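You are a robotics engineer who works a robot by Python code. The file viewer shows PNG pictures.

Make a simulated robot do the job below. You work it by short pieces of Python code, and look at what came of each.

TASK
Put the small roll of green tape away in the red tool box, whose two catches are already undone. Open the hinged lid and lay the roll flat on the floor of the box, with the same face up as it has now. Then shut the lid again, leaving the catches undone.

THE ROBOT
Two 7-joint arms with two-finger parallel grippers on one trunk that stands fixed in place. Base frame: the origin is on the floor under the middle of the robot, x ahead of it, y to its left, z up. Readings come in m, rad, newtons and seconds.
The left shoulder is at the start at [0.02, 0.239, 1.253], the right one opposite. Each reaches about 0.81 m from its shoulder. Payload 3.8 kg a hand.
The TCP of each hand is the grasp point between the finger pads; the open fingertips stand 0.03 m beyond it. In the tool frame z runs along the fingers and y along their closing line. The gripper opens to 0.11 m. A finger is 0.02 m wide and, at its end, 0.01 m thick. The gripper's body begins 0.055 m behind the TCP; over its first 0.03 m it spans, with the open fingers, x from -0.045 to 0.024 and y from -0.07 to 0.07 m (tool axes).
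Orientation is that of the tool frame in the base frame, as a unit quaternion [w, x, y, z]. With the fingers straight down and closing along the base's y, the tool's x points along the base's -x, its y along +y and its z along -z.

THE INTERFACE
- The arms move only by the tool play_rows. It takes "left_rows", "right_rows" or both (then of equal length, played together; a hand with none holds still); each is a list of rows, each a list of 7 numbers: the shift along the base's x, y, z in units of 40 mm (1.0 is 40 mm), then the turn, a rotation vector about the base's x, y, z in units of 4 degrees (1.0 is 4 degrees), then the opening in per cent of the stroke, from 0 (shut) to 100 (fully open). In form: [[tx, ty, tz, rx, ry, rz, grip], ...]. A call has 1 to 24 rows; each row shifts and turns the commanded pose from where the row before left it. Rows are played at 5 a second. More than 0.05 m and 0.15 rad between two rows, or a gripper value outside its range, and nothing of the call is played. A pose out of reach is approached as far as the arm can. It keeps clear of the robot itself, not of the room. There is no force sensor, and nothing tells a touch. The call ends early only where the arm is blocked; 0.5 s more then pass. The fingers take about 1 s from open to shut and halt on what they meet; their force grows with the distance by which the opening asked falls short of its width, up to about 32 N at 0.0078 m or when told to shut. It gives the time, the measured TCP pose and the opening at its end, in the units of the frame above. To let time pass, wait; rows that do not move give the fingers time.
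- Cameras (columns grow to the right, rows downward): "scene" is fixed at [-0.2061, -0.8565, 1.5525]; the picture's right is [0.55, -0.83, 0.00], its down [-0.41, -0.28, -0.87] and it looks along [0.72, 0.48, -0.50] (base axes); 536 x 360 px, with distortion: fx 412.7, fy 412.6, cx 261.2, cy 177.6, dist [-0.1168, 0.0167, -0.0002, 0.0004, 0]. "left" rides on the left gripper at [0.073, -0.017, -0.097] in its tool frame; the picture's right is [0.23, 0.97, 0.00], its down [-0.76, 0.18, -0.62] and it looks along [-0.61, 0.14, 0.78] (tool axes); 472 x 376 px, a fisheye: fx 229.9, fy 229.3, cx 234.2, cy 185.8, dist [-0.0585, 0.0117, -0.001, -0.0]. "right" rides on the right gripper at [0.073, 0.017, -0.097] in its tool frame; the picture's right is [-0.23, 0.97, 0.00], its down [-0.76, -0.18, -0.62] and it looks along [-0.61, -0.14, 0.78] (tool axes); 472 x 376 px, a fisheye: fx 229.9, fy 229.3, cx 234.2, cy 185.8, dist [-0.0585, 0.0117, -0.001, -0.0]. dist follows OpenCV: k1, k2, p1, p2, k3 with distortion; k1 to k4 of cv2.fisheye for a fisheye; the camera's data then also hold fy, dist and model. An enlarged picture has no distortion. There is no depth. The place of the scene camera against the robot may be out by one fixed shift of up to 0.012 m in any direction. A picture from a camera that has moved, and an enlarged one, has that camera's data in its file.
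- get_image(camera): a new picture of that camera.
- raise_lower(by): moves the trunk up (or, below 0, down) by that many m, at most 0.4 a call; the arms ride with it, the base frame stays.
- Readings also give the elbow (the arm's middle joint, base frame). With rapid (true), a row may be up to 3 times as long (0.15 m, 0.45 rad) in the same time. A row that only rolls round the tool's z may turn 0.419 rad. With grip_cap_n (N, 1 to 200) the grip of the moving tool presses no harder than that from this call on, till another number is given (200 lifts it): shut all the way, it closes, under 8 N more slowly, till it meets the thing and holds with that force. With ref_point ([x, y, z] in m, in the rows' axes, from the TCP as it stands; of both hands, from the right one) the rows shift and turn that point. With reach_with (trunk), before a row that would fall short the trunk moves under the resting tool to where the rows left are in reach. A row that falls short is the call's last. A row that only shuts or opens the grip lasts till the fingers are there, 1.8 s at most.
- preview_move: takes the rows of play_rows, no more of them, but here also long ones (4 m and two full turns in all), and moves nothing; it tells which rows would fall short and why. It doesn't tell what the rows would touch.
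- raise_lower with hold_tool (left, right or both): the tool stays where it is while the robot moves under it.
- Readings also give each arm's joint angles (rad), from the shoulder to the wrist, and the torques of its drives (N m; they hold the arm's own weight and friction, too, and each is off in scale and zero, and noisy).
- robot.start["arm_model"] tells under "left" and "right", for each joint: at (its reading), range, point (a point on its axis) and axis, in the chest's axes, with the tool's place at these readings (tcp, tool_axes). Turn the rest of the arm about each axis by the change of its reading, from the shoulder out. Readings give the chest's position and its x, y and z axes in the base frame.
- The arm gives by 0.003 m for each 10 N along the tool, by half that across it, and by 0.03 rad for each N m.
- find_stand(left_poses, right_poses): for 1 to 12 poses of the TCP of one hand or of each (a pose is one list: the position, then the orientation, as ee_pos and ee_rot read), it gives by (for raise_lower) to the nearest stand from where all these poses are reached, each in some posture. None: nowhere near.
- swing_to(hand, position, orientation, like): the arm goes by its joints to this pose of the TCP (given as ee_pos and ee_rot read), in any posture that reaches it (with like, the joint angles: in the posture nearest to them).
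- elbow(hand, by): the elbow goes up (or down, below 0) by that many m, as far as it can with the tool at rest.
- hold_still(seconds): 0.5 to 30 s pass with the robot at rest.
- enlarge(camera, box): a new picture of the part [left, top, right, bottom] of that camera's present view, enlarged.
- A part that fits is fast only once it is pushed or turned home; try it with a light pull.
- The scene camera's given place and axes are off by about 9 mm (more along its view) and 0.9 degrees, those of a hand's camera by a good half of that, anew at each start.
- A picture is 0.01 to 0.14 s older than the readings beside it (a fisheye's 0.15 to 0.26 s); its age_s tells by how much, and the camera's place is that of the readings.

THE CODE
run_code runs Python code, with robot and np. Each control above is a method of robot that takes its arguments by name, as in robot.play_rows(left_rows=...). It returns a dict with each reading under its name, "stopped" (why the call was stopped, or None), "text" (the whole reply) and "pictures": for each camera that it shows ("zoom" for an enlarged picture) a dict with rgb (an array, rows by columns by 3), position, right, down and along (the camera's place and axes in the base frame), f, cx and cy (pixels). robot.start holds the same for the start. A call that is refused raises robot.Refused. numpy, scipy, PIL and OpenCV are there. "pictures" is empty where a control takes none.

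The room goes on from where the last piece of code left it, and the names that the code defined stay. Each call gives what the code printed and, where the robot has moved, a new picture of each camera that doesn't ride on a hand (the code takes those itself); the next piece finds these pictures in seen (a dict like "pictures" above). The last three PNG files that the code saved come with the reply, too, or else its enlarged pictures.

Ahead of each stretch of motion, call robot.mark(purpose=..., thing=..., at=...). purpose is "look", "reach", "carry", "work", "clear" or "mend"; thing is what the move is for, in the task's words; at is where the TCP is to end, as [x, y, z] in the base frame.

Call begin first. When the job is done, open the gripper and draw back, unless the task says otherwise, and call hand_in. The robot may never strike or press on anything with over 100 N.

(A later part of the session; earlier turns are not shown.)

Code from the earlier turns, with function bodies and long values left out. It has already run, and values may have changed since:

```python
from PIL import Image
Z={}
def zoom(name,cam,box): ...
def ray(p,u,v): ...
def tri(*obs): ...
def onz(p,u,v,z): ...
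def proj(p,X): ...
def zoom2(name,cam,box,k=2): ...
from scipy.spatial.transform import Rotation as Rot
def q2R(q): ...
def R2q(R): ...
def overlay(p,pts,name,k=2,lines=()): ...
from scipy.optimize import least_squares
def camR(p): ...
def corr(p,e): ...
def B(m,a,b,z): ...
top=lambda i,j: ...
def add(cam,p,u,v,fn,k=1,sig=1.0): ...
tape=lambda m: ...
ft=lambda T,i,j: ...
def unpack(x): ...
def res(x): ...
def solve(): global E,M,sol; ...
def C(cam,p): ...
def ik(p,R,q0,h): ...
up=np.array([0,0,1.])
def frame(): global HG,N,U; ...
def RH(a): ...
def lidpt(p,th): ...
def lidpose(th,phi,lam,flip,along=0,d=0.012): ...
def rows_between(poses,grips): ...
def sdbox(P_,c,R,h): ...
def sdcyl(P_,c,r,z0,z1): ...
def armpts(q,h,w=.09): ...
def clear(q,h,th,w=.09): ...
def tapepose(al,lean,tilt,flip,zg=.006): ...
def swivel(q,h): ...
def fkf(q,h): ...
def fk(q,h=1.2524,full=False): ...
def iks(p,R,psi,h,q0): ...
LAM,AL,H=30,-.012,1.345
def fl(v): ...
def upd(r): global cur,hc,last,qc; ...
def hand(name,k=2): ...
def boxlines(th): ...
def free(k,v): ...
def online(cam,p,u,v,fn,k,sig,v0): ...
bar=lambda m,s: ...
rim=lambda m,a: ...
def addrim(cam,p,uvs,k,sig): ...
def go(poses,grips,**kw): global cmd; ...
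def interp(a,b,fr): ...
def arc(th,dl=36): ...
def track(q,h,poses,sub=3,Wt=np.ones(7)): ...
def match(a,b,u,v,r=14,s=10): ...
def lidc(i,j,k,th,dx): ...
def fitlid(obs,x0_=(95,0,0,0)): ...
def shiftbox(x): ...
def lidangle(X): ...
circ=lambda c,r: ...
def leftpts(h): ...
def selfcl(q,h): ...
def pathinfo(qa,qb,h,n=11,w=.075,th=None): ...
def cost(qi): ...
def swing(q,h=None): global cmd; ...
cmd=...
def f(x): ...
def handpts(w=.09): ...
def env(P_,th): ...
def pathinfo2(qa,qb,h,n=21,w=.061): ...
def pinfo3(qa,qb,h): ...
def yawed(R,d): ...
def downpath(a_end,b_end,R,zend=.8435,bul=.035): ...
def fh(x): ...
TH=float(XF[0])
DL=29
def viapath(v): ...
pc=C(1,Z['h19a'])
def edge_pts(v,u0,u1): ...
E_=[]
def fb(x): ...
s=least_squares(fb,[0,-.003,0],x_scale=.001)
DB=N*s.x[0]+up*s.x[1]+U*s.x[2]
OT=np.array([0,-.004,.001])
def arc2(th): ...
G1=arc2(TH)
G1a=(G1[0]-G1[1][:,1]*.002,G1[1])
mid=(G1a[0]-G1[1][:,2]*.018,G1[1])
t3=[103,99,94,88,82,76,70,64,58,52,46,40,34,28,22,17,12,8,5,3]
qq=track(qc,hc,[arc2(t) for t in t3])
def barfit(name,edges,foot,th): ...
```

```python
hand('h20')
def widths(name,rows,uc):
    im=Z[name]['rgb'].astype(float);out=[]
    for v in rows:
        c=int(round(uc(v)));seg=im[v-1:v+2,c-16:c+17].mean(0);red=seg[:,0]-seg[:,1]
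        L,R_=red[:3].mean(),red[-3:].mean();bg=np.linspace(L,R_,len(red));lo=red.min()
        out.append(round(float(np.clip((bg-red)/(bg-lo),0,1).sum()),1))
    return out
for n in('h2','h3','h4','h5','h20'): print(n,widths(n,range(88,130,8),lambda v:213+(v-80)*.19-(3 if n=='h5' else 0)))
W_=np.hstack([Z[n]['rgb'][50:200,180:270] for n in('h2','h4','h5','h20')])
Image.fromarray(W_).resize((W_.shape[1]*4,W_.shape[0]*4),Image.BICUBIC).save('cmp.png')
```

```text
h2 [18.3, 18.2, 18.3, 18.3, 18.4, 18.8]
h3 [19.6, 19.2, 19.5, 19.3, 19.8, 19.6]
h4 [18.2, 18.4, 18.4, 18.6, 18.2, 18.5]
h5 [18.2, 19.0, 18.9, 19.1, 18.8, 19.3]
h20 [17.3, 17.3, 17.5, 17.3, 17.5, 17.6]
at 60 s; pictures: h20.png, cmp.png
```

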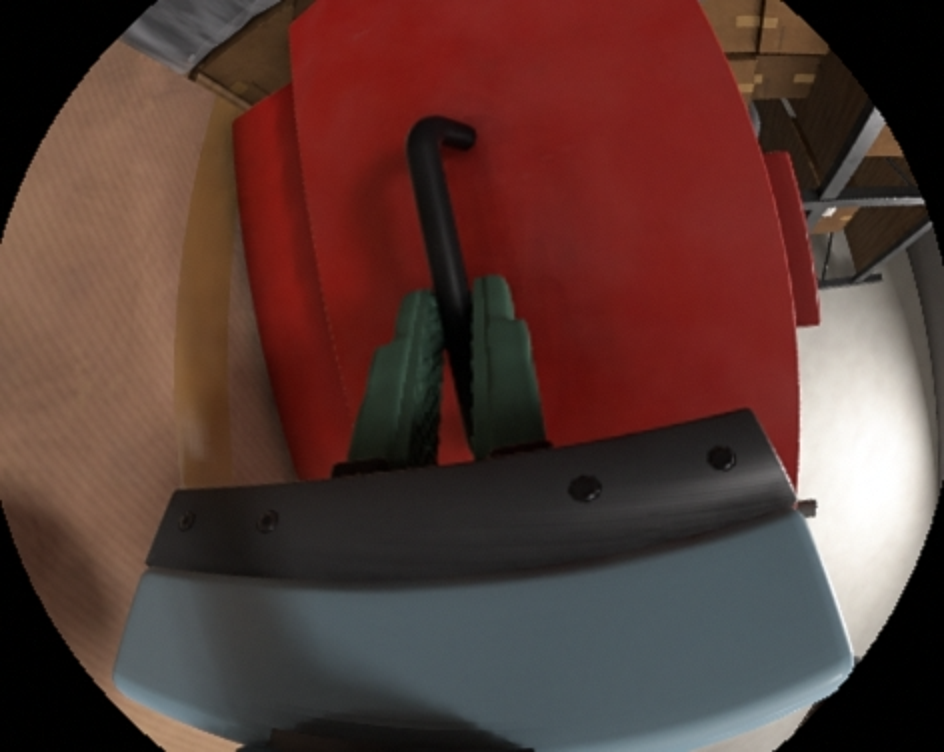

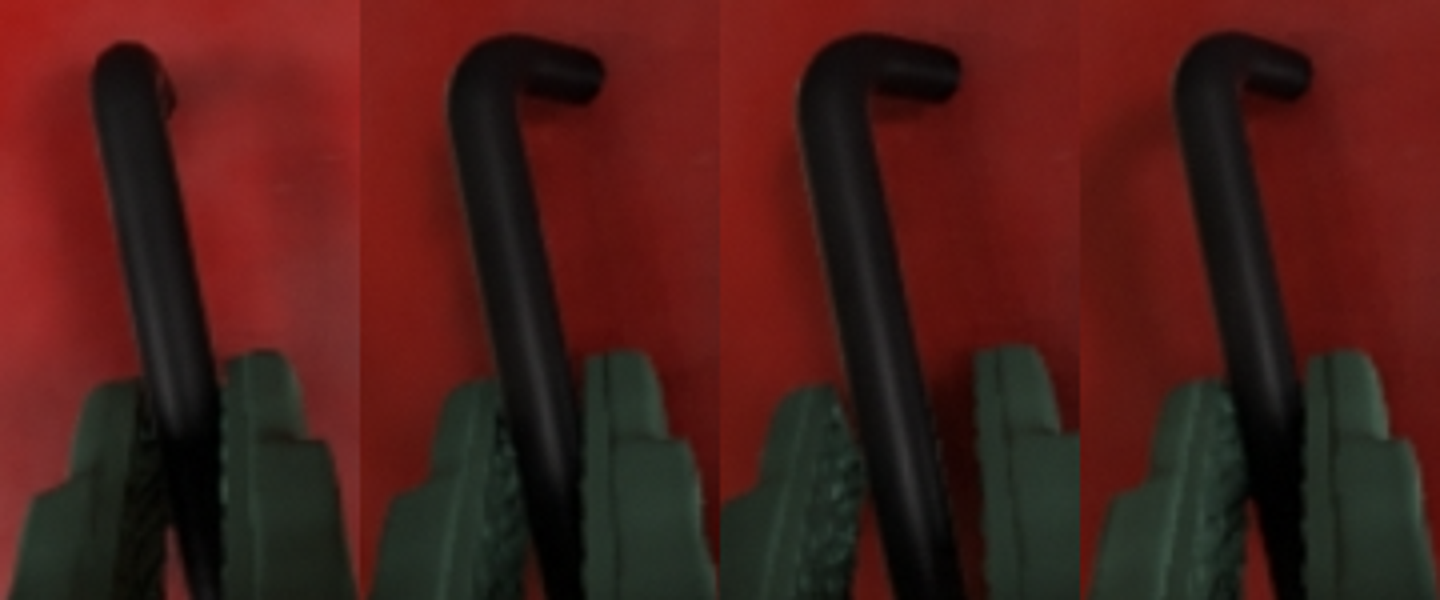

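```python
G2=(cmd[0]+cmd[1][:,2]*.008+cmd[1][:,1]*.0012,cmd[1])
robot.mark(purpose='mend',thing='handle of the tool box lid',at=fl(G2[0]))
go([cmd,(cmd[0]*.5+G2[0]*.5,cmd[1]),G2],[17,17,17])
go([G2],[0],grip_cap_n=15)
```

```text
t 60.7 stopped None tcp [ 0.5692 -0.3495  1.0096] z [ 0.043 -0.978 -0.203] y [-0.115 -0.207  0.972] w 0.0191 
 q [ 1.262  0.079 -2.26   0.541  0.873 -1.745 -2.325] h 1.3263 elbow [0.3193, -0.2415, 1.2123] psi 126 tau [18.53, -0.5, 1.78, -2.74, -1.07, -0.5, 0.0]
 err [-0.0003  0.0004 -0.0001] [-0.24 -0.09 -0.24]
t 61.8 stopped None tcp [ 0.5699 -0.3507  1.0111] z [ 0.048 -0.977 -0.206] y [-0.116 -0.21   0.971] w 0.0116 
 q [ 1.272  0.091 -2.258  0.571  0.869 -1.749 -2.316] h 1.3264 elbow [0.3224, -0.2463, 1.2145] psi 126 tau [16.29, -0.93, 1.97, -2.82, -0.42, -0.16, -0.18]
 err [ 0.0004 -0.0008  0.0014] [-0.09 -0.19  0.01]
at 62 s; pictures: scene
```

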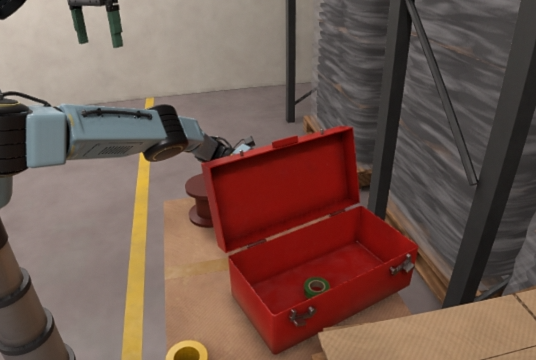

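```python
hand('h21');print(widths('h21',range(88,130,8),lambda v:213+(v-80)*.19))
zoom2('h21a','right',[160,50,320,240]);zoom2('s24','scene',[190,110,440,360])
print([match(Z['s23'],Z['s24'],u,v,8,8) for u,v in[(112,78),(314,28),(240,290)]])
```

```text
[17.8, 18.5, 18.3, 18.9, 18.2, 18.9]
[array([-0.5,  0. ]), array([-0.75, -0.25]), array([-0.5 , -0.25])]
at 62 s; pictures: h21.png, h21a.png, s24.png
```

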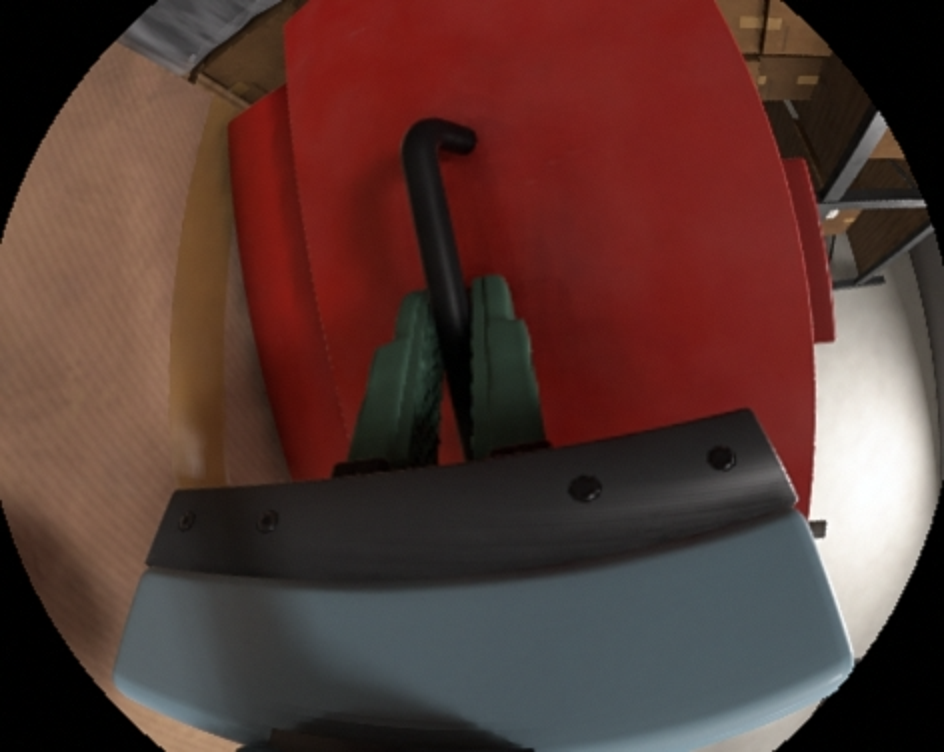

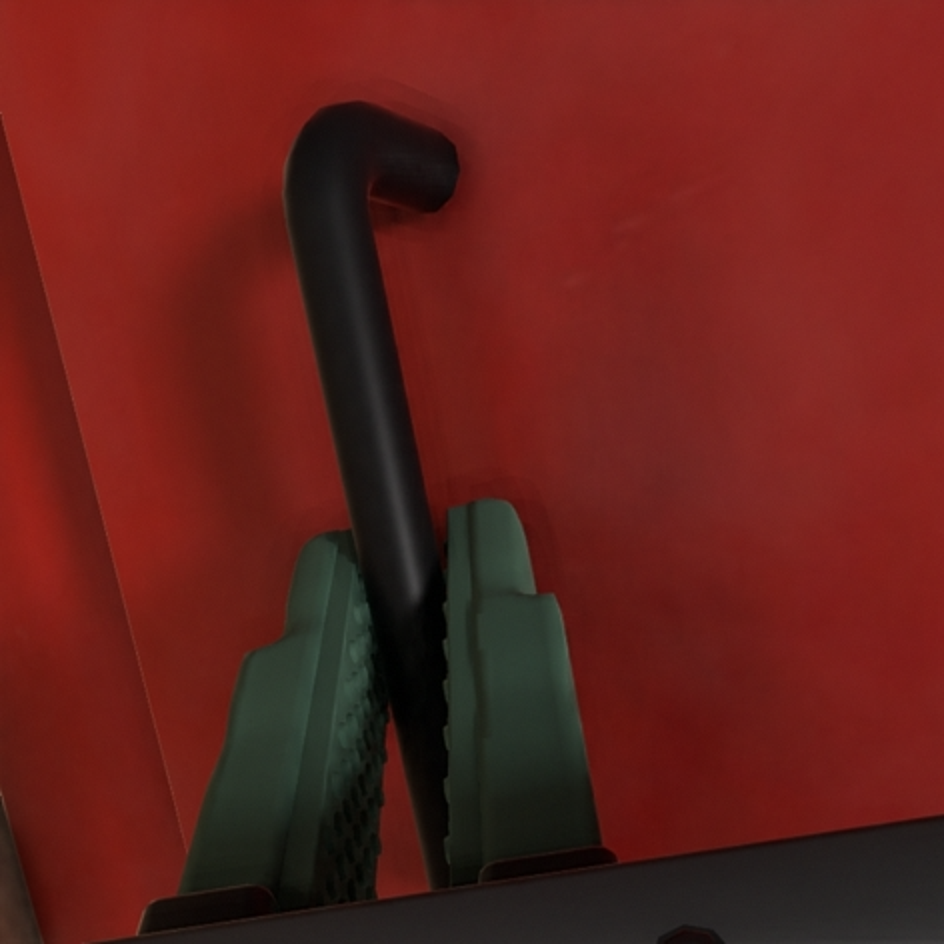

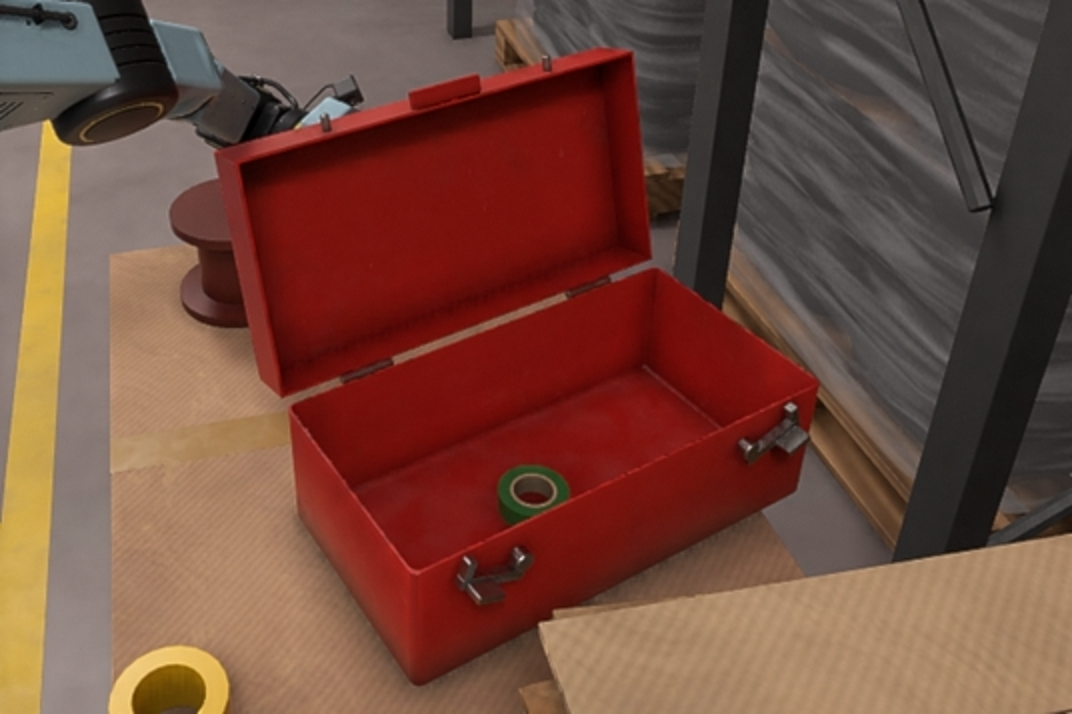

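```python
Po=cur[0]+cur[1][:,2]*.018
Pc=np.array([0.4619,-0.5541,1.0198])+np.array([.441,-.236,-.866])*.019+N*.0063
Pc=Pc+U*((Po-Pc)@U)
THo=104.5
Hh=np.linalg.lstsq(np.vstack([np.eye(3)-RH(THo),U]),np.r_[Po-RH(THo)@Pc,U@Po],rcond=None)[0]
print('hinge vs model n,z',((Hh-HG)@N).round(4),(Hh-HG)[2].round(4),'radius',np.linalg.norm(Po-Hh))
start=cmd;e0=cmd[0]-cur[0]
def arc3(th):
    k=th/THo;R=lidpose(th,th-(THo-(TH-DL))*k,LAM,1)[1]
    return Hh+RH(th)@(Pc-Hh)-R[:,2]*.018+e0*k*k,R
print((arc3(THo)[0]-cmd[0]).round(4),np.degrees(Rot.from_matrix(arc3(THo)[1]@cmd[1].T).magnitude()))
t3=[102.5,99,94,88,82,76,70,64,58,52,46,40,34,28,22,17,12,8.5,6,5]
t=robot.preview_move(right_rows=rows_between([cmd]+[arc3(t) for t in t3],[0]*len(t3)))['text'];print(t)
if 'every row' in t and abs((Hh-HG)@N)<.012 and abs((Hh-HG)[2])<.008:
    robot.mark(purpose='work',thing='lid of the red tool box',at=fl(arc3(0)[0]))
    go([arc3(t) for t in t3],[0]*len(t3))
    hand('h22');print(widths('h22',range(88,130,8),lambda v:213+(v-80)*.19))
    zoom2('s25','scene',[190,110,440,360]);print([match(Z['s24'],Z['s25'],u,v,8,8) for u,v in[(245,292),(390,220),(208,338)]])
```

```text
hinge vs model n,z -0.0054 -0.0013 radius 0.1321168729727015
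[ 0. -0.  0.] 0.0
every row is in reach
t 66.2 stopped None tcp [ 0.4691 -0.5404  1.0264] z [ 0.414 -0.285 -0.864] y [-0.466 -0.882  0.068] w 0.0116 
 q [ 1.543  1.33  -1.962  1.649  0.986 -0.899 -2.056] h 1.3256 elbow [0.1232, -0.5431, 1.3107] psi 107 tau [13.19, 1.25, 9.14, -1.43, -1.36, -0.08, 0.16]
 err [ 0.0005  0.0008 -0.0014] [-0.2   0.13  0.12]
[18.8, 18.9, 19.0, 18.7, 19.0, 19.0]
[array([-0.25, -0.25]), array([ 0.25, -0.25]), array([ 0.5 , -0.25])]
at 66 s; pictures: scene, h22.png, s25.png
```

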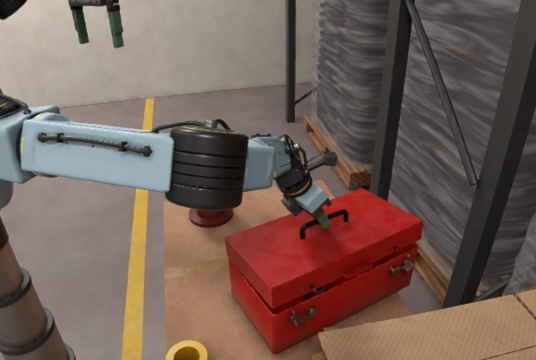

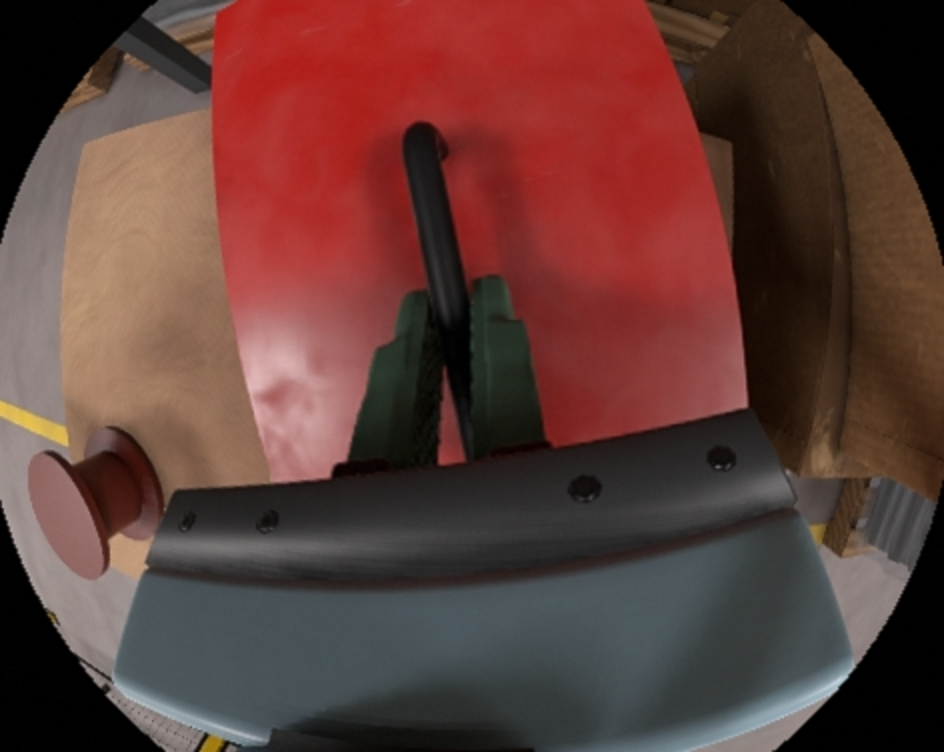

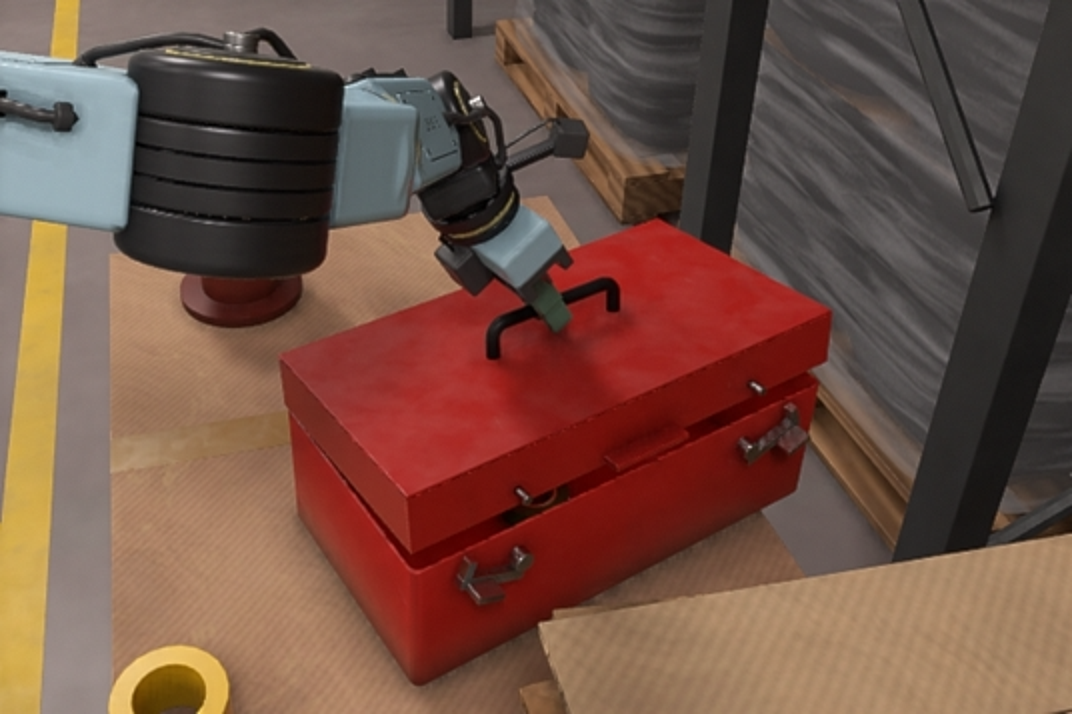

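```python
go([arc3(t) for t in(3.2,1.6,.6,.1)],[0]*4)
zoom2('s26','scene',[190,110,440,360])
back=(cmd[0]-cmd[1][:,2]*.10+up*.03,cmd[1])
robot.mark(purpose='clear',thing='lid of the red tool box',at=fl(back[0]))
go([cmd],[30])
go(interp(cmd,back,[.08,.25,.5,.75,.93,1]),[40,55,75,92,100,100])
zoom2('s27','scene',[215,175,440,360]);zoom2('s28','scene',[280,265,420,345])
```

```text
t 67.1 stopped None tcp [ 0.4656 -0.5467  1.0188] z [ 0.437 -0.238 -0.868] y [-0.469 -0.883  0.006] w 0.0116 
 q [ 1.518  1.354 -1.96   1.625  1.031 -0.808 -2.086] h 1.3273 elbow [0.1143, -0.5479, 1.3101] psi 108 tau [12.59, 2.48, 9.3, -2.02, -1.44, 0.2, 0.1]
 err [ 0.0008  0.0017 -0.0003] [-0.15  0.29  0.  ]
t 67.8 stopped None tcp [ 0.4663 -0.5489  1.0189] z [ 0.442 -0.234 -0.866] y [-0.465 -0.885  0.002] w 0.033 
 q [ 1.52   1.356 -1.958  1.62   1.037 -0.806 -2.094] h 1.3274 elbow [0.1137, -0.548, 1.3133] psi 108 tau [9.22, -0.17, 6.57, 0.13, -0.58, 0.17, 0.01]
 err [ 0.0015 -0.0005 -0.0002] [-0.05  0.03  0.29]
t 69.5 stopped None tcp [ 0.4205 -0.525   1.1353] z [ 0.443 -0.236 -0.865] y [-0.465 -0.885  0.004] w 0.1093 
 q [ 1.684  1.566 -1.77   1.941  1.112 -1.169 -2.176] h 1.3273 elbow [0.0504, -0.5596, 1.3242] psi 93 tau [7.68, -1.98, 7.35, 0.44, -0.44, 0.19, -0.1]
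 err [-0.0002 -0.0002 -0.0004] [-0.18 -0.05  0.27]
at 69 s; pictures: scene, s26.png, s27.png, s28.png
```

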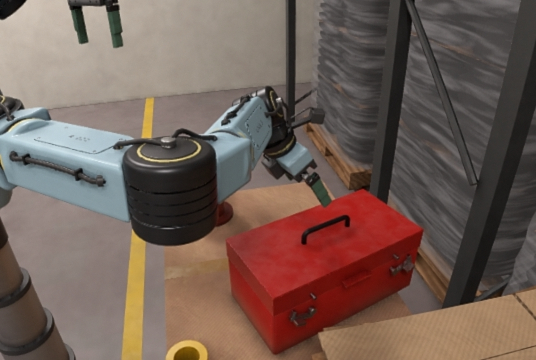

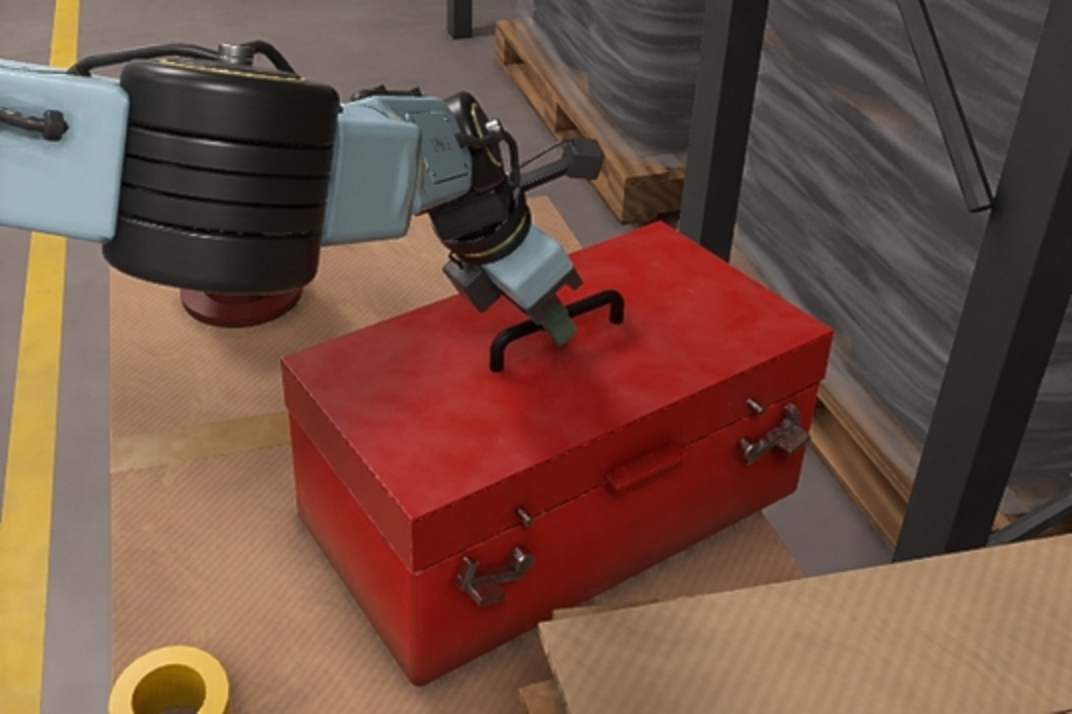

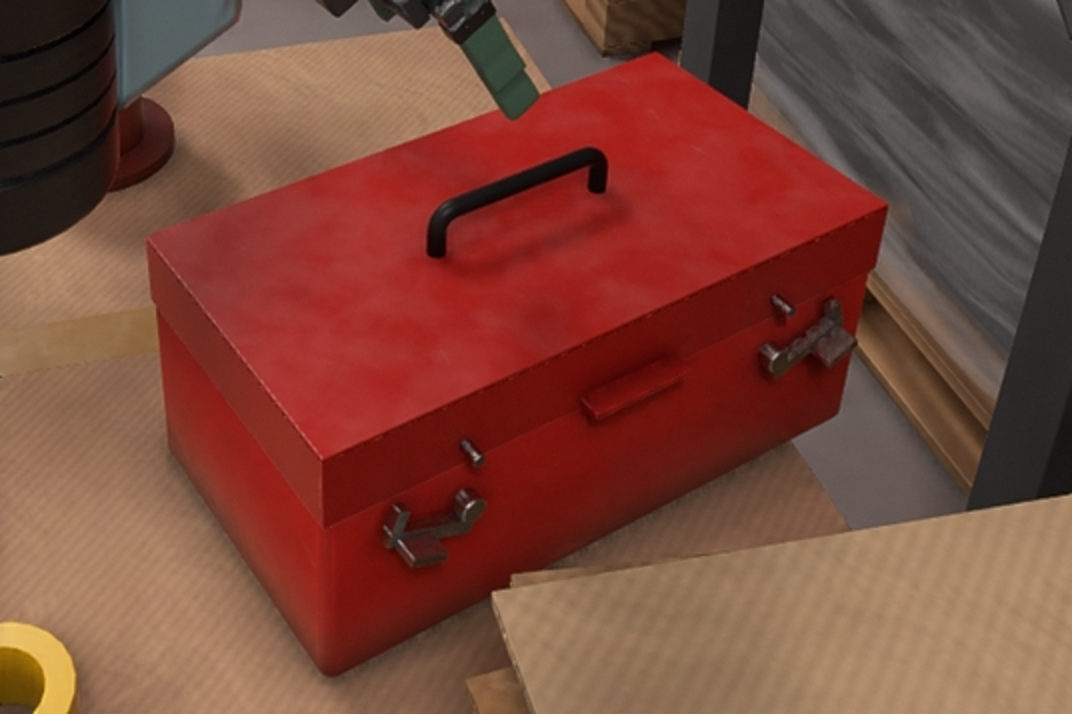

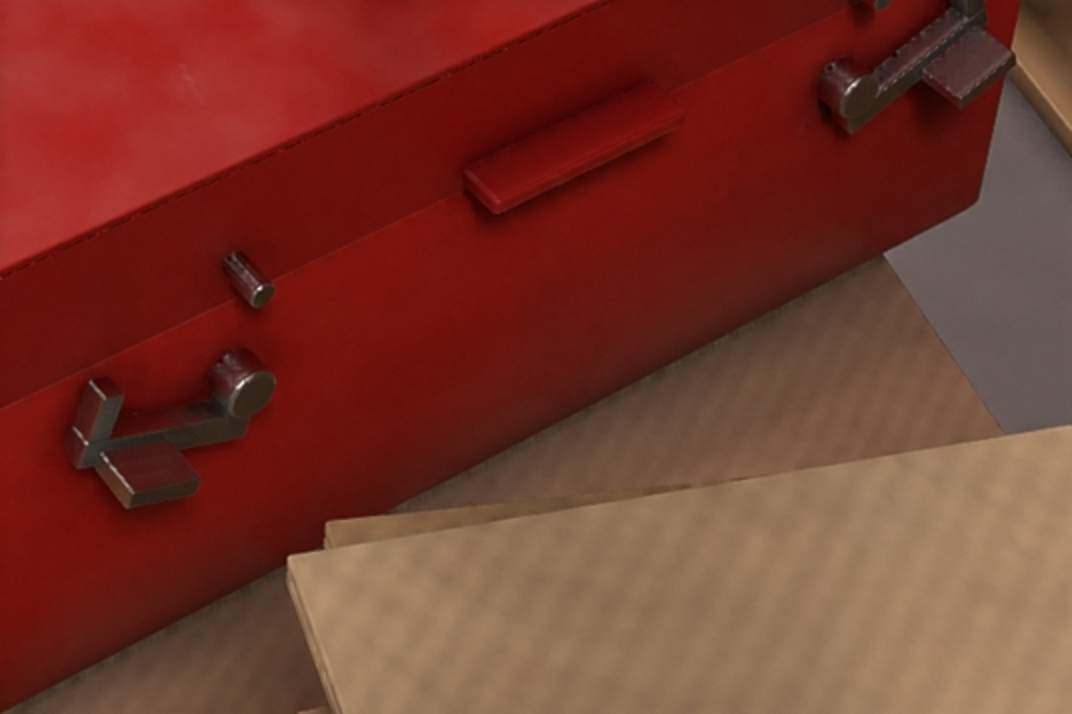

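Request:
hand_in()

```text
Handed in.
```

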